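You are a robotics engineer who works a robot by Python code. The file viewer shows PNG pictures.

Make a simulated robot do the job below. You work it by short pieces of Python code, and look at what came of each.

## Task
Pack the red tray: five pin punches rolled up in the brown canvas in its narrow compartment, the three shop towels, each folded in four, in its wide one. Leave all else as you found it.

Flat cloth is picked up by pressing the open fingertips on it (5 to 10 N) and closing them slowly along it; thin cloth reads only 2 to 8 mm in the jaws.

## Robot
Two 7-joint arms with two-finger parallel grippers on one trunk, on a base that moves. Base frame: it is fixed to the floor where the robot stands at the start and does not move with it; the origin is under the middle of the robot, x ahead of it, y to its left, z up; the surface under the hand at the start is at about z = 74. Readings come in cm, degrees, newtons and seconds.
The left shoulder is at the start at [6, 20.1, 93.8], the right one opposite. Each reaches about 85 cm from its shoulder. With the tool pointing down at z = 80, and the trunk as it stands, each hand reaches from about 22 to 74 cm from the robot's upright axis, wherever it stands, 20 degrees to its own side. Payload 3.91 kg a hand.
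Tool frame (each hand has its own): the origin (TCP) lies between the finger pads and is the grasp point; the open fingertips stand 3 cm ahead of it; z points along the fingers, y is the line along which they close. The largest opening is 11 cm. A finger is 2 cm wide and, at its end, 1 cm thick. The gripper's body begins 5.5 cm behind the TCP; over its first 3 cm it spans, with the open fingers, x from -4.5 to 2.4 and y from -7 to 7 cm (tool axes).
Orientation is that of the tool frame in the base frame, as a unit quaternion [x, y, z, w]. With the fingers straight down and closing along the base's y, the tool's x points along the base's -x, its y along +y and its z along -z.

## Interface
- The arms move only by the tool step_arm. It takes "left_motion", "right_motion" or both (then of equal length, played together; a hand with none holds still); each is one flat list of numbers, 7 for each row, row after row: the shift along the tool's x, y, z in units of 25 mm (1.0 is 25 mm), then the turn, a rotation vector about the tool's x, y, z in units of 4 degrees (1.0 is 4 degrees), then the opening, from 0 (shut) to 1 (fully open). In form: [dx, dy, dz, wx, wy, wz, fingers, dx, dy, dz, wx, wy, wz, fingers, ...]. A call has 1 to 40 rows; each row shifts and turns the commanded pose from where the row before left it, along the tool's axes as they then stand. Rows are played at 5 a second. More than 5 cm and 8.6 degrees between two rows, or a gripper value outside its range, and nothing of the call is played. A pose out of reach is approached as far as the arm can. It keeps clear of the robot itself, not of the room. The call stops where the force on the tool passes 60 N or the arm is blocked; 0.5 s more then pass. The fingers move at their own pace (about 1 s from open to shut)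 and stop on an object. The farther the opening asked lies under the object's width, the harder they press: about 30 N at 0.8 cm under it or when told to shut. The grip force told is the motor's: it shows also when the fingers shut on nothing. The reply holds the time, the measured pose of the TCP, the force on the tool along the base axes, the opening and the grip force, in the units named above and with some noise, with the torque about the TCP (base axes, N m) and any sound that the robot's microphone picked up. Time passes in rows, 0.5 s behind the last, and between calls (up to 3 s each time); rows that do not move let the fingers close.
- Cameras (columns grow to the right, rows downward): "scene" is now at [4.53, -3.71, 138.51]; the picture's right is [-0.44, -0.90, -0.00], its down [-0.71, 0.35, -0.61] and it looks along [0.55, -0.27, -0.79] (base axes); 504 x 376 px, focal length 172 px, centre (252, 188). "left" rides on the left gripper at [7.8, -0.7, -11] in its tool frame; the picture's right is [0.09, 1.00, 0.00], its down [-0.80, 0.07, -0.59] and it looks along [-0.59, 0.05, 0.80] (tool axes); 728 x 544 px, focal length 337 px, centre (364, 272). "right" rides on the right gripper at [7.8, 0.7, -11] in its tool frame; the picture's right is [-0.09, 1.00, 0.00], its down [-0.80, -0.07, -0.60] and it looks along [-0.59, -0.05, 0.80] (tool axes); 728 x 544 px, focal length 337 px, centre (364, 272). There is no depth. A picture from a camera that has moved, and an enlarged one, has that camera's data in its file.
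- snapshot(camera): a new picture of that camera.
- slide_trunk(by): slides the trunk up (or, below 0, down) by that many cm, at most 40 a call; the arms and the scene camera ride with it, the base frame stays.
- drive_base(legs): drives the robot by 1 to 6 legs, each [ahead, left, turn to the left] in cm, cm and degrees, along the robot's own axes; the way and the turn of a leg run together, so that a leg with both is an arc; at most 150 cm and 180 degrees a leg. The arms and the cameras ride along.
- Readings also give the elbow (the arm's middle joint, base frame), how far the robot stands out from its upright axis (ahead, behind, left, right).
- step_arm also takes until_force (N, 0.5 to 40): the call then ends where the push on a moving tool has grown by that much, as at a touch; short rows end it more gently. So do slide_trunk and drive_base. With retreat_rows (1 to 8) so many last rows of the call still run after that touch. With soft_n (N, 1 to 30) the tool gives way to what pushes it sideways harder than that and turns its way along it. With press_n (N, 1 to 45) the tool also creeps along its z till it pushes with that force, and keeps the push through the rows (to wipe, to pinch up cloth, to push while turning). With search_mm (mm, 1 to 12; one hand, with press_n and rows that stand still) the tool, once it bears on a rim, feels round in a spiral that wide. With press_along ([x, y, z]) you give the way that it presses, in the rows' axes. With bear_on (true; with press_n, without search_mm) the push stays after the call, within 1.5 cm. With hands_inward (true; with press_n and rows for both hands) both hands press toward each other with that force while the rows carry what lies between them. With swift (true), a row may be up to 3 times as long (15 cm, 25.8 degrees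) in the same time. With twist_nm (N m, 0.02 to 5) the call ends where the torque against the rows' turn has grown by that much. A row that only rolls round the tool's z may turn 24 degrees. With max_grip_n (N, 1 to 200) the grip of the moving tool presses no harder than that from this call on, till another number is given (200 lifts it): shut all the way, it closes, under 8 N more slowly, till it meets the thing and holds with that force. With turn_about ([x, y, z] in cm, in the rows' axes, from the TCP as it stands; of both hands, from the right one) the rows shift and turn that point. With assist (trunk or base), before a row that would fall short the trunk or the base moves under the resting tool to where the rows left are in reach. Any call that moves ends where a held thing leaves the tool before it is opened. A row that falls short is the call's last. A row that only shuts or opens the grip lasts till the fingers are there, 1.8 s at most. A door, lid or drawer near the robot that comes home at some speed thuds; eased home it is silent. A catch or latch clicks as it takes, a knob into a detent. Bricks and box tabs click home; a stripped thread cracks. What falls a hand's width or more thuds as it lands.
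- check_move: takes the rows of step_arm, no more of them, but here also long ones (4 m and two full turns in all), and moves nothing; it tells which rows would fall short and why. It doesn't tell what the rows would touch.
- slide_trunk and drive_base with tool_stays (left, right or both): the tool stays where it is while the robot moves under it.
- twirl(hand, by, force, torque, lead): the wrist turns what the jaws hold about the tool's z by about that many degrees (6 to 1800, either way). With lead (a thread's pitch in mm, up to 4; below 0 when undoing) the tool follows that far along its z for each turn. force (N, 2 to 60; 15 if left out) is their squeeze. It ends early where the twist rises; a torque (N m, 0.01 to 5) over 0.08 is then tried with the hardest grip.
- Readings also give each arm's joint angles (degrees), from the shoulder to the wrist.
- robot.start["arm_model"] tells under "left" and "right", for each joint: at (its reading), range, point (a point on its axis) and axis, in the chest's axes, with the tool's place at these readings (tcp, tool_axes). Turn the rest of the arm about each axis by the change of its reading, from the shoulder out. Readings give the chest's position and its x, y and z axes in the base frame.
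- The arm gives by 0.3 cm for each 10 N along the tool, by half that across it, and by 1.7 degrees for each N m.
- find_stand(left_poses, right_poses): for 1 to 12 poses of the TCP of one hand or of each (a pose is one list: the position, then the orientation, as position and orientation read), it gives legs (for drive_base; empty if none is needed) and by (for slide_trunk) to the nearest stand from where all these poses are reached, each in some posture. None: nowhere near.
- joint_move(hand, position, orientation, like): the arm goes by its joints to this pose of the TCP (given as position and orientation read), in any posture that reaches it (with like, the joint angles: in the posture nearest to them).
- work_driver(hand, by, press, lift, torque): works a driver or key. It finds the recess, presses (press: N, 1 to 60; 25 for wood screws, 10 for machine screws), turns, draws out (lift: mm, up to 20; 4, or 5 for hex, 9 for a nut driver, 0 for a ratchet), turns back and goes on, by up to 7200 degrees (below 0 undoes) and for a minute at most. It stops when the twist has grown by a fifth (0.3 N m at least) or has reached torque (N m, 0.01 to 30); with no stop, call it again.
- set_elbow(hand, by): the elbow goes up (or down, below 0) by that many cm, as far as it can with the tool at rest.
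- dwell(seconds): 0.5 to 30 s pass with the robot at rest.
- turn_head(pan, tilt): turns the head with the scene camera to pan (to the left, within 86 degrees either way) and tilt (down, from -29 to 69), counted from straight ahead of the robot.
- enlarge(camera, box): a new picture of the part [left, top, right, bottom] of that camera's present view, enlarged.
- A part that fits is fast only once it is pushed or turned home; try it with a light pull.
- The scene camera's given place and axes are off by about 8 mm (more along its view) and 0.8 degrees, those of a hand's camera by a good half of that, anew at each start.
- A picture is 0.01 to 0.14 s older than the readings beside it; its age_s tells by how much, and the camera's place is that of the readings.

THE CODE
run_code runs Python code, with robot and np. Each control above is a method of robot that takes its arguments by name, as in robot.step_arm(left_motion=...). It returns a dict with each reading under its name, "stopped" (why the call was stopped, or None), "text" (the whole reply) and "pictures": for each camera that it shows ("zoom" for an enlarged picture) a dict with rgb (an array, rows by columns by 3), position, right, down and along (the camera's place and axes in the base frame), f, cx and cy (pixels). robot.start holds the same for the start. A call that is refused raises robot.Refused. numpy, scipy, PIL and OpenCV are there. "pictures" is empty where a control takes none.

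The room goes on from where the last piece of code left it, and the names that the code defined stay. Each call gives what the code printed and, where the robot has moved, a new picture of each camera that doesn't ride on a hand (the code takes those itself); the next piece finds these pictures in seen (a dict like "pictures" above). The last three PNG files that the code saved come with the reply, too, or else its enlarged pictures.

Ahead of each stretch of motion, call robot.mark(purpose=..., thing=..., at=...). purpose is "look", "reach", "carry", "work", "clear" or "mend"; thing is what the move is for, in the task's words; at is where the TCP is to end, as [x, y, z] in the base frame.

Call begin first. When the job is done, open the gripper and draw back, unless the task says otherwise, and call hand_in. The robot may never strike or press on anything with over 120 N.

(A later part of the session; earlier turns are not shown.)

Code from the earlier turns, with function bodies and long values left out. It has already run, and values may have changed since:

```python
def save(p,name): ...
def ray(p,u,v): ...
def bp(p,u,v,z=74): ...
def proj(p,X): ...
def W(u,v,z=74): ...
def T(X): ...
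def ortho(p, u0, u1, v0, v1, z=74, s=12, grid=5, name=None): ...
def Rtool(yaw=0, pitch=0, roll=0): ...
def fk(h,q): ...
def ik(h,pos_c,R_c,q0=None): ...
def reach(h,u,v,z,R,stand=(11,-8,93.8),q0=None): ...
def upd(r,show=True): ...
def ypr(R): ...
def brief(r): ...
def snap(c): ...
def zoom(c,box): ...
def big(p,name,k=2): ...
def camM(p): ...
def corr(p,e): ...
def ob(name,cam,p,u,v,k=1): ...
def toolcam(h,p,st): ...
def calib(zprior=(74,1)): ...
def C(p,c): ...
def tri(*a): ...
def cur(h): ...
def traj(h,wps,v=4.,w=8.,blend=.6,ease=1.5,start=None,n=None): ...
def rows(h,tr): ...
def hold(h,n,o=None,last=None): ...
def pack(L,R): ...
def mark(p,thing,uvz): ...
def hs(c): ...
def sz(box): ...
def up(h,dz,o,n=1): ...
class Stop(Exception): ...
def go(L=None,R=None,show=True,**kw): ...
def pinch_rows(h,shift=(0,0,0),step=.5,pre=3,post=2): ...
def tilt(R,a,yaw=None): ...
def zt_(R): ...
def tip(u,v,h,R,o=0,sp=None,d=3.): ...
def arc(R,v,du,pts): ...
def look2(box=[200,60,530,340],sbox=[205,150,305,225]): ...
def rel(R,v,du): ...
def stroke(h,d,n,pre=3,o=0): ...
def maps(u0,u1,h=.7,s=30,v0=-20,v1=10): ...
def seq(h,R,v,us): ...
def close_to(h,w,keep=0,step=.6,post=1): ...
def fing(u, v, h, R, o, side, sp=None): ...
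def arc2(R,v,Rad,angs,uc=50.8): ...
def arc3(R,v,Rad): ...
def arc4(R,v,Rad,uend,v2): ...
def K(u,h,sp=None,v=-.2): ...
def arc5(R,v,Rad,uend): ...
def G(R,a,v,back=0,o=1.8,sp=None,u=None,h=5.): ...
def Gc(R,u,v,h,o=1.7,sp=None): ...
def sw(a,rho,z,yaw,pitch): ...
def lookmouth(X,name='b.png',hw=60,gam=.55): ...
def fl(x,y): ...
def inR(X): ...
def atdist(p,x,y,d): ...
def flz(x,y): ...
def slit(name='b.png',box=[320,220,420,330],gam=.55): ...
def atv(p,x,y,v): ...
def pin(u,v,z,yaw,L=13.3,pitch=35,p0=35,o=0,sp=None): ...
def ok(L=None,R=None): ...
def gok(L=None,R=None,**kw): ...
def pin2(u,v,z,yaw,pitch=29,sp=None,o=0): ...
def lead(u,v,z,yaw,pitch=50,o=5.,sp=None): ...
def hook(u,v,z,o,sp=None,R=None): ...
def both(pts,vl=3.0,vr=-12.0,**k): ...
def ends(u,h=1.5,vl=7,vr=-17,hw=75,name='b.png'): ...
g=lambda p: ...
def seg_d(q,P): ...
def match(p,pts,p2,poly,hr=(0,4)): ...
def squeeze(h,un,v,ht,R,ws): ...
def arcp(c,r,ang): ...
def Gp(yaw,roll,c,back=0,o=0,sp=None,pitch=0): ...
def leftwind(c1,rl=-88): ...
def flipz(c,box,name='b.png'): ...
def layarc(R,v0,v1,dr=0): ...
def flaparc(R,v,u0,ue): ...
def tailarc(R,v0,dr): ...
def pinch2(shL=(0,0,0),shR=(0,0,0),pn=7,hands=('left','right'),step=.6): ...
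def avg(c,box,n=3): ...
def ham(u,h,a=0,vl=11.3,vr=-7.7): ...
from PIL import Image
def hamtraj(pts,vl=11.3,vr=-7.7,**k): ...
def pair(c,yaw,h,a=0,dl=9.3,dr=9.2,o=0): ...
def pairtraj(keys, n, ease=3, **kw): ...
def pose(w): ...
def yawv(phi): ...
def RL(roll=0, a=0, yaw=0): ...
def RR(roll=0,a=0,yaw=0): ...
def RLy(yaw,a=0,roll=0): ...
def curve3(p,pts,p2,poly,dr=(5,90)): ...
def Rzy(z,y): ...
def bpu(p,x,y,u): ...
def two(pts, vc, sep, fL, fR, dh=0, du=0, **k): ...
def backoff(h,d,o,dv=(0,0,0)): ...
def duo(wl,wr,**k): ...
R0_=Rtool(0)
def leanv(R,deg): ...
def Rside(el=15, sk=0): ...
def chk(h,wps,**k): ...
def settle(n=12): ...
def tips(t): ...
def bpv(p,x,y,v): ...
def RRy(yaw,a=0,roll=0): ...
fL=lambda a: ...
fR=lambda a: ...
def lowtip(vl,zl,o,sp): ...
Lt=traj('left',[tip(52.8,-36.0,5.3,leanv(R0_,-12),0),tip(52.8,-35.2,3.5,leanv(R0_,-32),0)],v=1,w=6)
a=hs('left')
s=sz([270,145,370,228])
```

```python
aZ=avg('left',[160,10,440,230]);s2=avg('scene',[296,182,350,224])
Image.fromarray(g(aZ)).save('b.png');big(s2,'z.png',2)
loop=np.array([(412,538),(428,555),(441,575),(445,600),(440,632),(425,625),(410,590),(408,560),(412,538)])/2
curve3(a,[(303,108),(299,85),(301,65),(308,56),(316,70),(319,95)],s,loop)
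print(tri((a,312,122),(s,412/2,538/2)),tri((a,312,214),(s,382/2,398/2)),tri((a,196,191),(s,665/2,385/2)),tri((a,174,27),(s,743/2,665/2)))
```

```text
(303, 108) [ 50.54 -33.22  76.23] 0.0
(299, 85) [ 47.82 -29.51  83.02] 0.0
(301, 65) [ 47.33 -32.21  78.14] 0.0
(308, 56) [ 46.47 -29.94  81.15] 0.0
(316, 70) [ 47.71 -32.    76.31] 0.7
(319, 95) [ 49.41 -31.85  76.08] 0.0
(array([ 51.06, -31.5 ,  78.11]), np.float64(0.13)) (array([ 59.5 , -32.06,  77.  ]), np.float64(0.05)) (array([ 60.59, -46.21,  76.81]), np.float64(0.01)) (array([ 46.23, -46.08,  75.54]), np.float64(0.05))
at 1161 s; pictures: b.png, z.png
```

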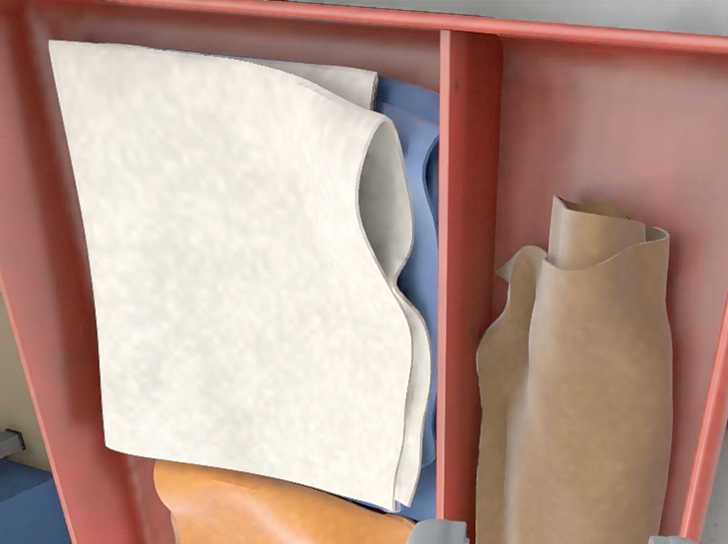

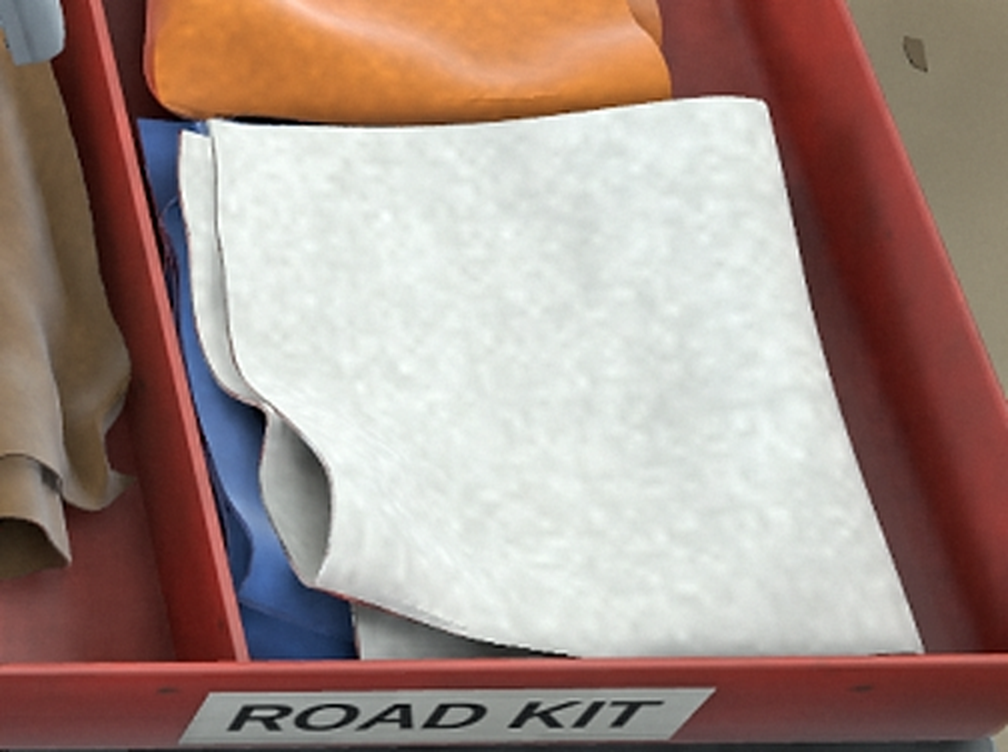

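```python
print('apex',tri((aZ,386,117),(s2,313/2,585/2)),'pinch',tri((aZ,396,285),(s2,265/2,408/2)))
topl=np.array([(265,405),(300,425),(325,460),(332,500),(328,550),(315,585)])/2
curve3(aZ,[(380,268),(365,240),(358,200),(362,160),(372,130)],s2,topl)
botl=np.array([(265,410),(262,450),(260,485),(280,530),(295,565),(313,585)])/2
curve3(aZ,[(410,250),(413,225),(408,180),(398,140)],s2,botl)
print('rim check',tri((aZ,445,31),(s2,241/2,660/2)))
```

```text
apex (array([ 46.86, -31.96,  77.46]), np.float64(0.01)) pinch (array([ 51.5 , -31.87,  77.12]), np.float64(0.03))
(380, 268) [ 50.82 -31.89  78.03] 0.0
(365, 240) [ 50.35 -33.07  76.9 ] 0.0
(358, 200) [ 49.02 -32.58  78.09] 0.0
(362, 160) [ 47.94 -32.34  78.2 ] 0.1
(372, 130) [ 47.17 -32.1   78.02] 0.1
(410, 250) [ 50.63 -31.98  75.89] 0.1
(413, 225) [ 50.06 -32.38  74.92] 0.0
(408, 180) [ 48.8  -32.76  74.58] 0.7
(398, 140) [ 47.41 -31.68  77.25] 1.7
rim check (array([ 44.7 , -29.77,  78.21]), np.float64(0.0))
at 1161 s; pictures: none, as the robot has not moved
```

```python
mark('clear','red tray',(48,12,98))
Lt=traj('left',[tip(48,12,21,leanv(R0_,-15),8)],v=3.6,ease=2)
p,R=cur('right');Rt=traj('right',[(p,R,8)],n=len(Lt))
r=gok(Lt,Rt)
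settle(4)
s=avg('scene',[268,148,364,232]);big(s,'z.png',2)
a=hs('left');Image.fromarray(g(a)).save('b.png')
s0=hs('scene');big(s0,'a.png',2)
print([T(bp(s,x/2,y/2,78)).round(1).tolist() for x,y in [(0,0)]])
```

```text
t=1164.6 stop=None
 left: uvz=[48.13 12.74 97.86] z=[-0.   -0.26 -0.97] y=[ 0.    0.97 -0.26] F=[1.6 0.  0.3] w=7.88 g=0.0 q=[37, 4, 44, 105, -8, 74, 9]
 right: uvz=[ 56.62 -66.01  93.62] z=[ 0.18 -0.02 -0.98] y=[-0.97  0.17 -0.18] F=[-0.1  1.  -1.4] w=7.84 g=0.1 q=[43, 26, 7, 62, -14, 72, -117] 
  ["left joints allow a turn about the tool's z of: [180.0, -160.0]", "right joints allow a turn about the tool's z of: [310.0, -60.0]"] chest z 93.79
[[84.6, -12.0, 78.0]]
at 1165 s; pictures: scene, z.png, b.png, a.png
```

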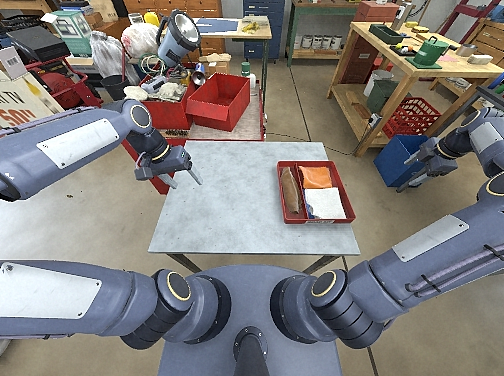

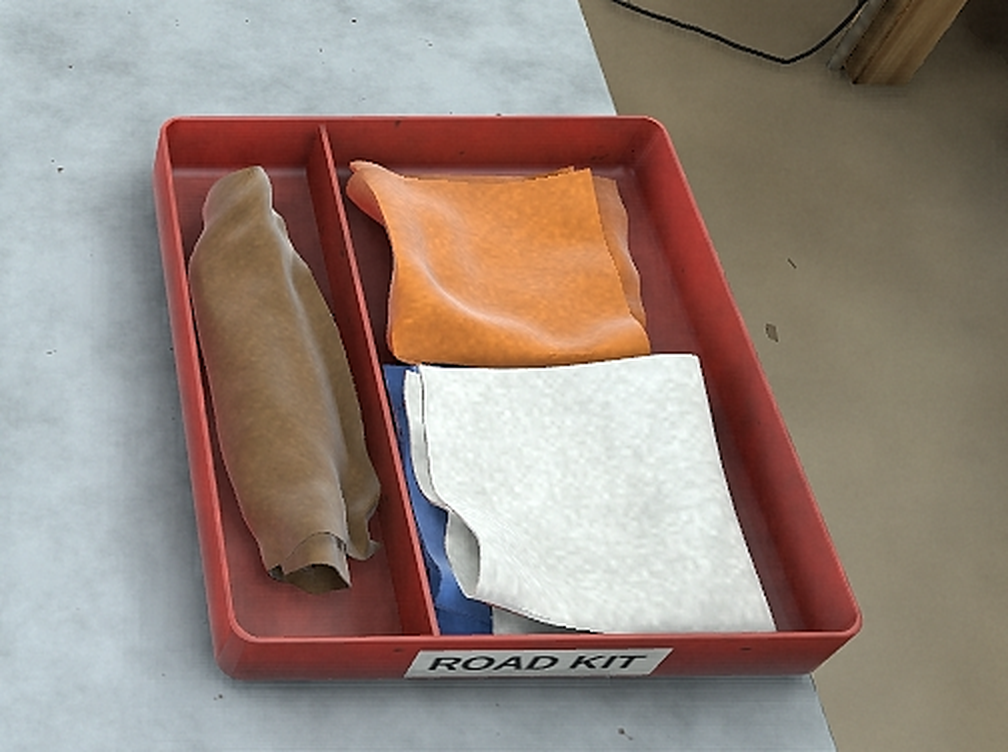

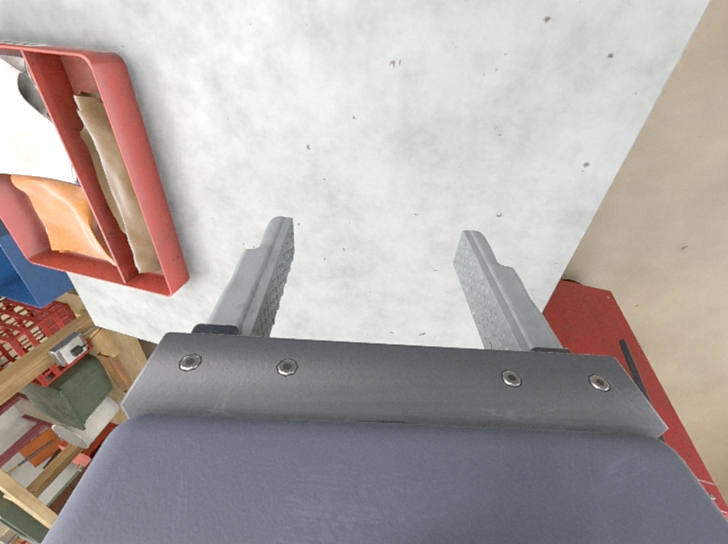

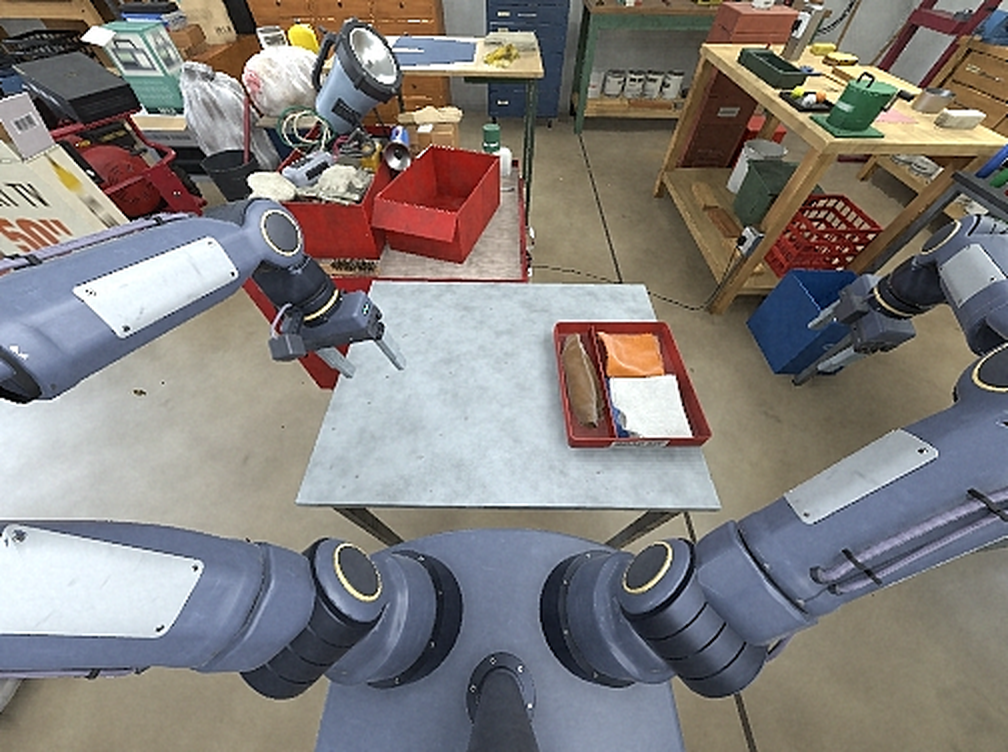

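```python
p0=robot.start['pictures']['scene']
try: p0c=C(p0,'scene')
except Exception as e: p0c=p0;print(e)
A_=ortho(p0c,30,97,-55,35,z=78,s=8,grid=10);B_=ortho(s0,30,97,-55,35,z=78,s=8,grid=10)
Image.fromarray(np.hstack([A_,B_])).save('a.png')
Image.fromarray(np.hstack([p0['rgb'],s0['rgb']])).resize((1512,564),Image.LANCZOS).save('b.png')
```

```text
at 1165 s; pictures: a.png, b.png
```

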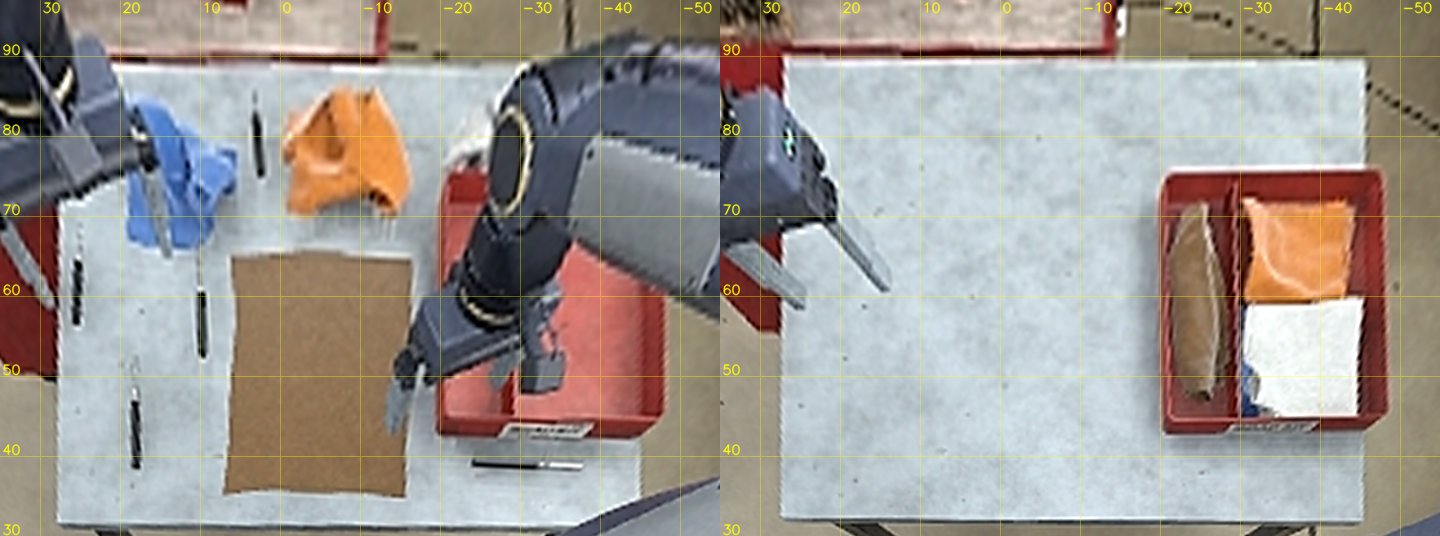

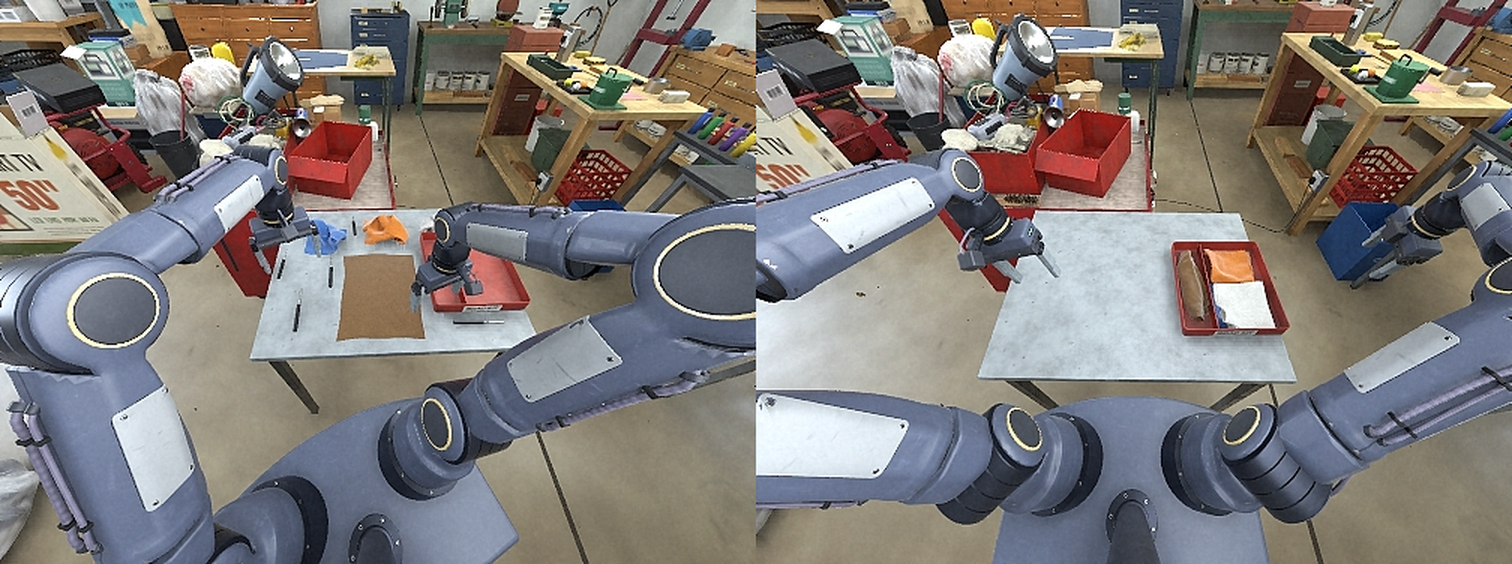

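Request:
hand_in()

```text
Handed in.
```

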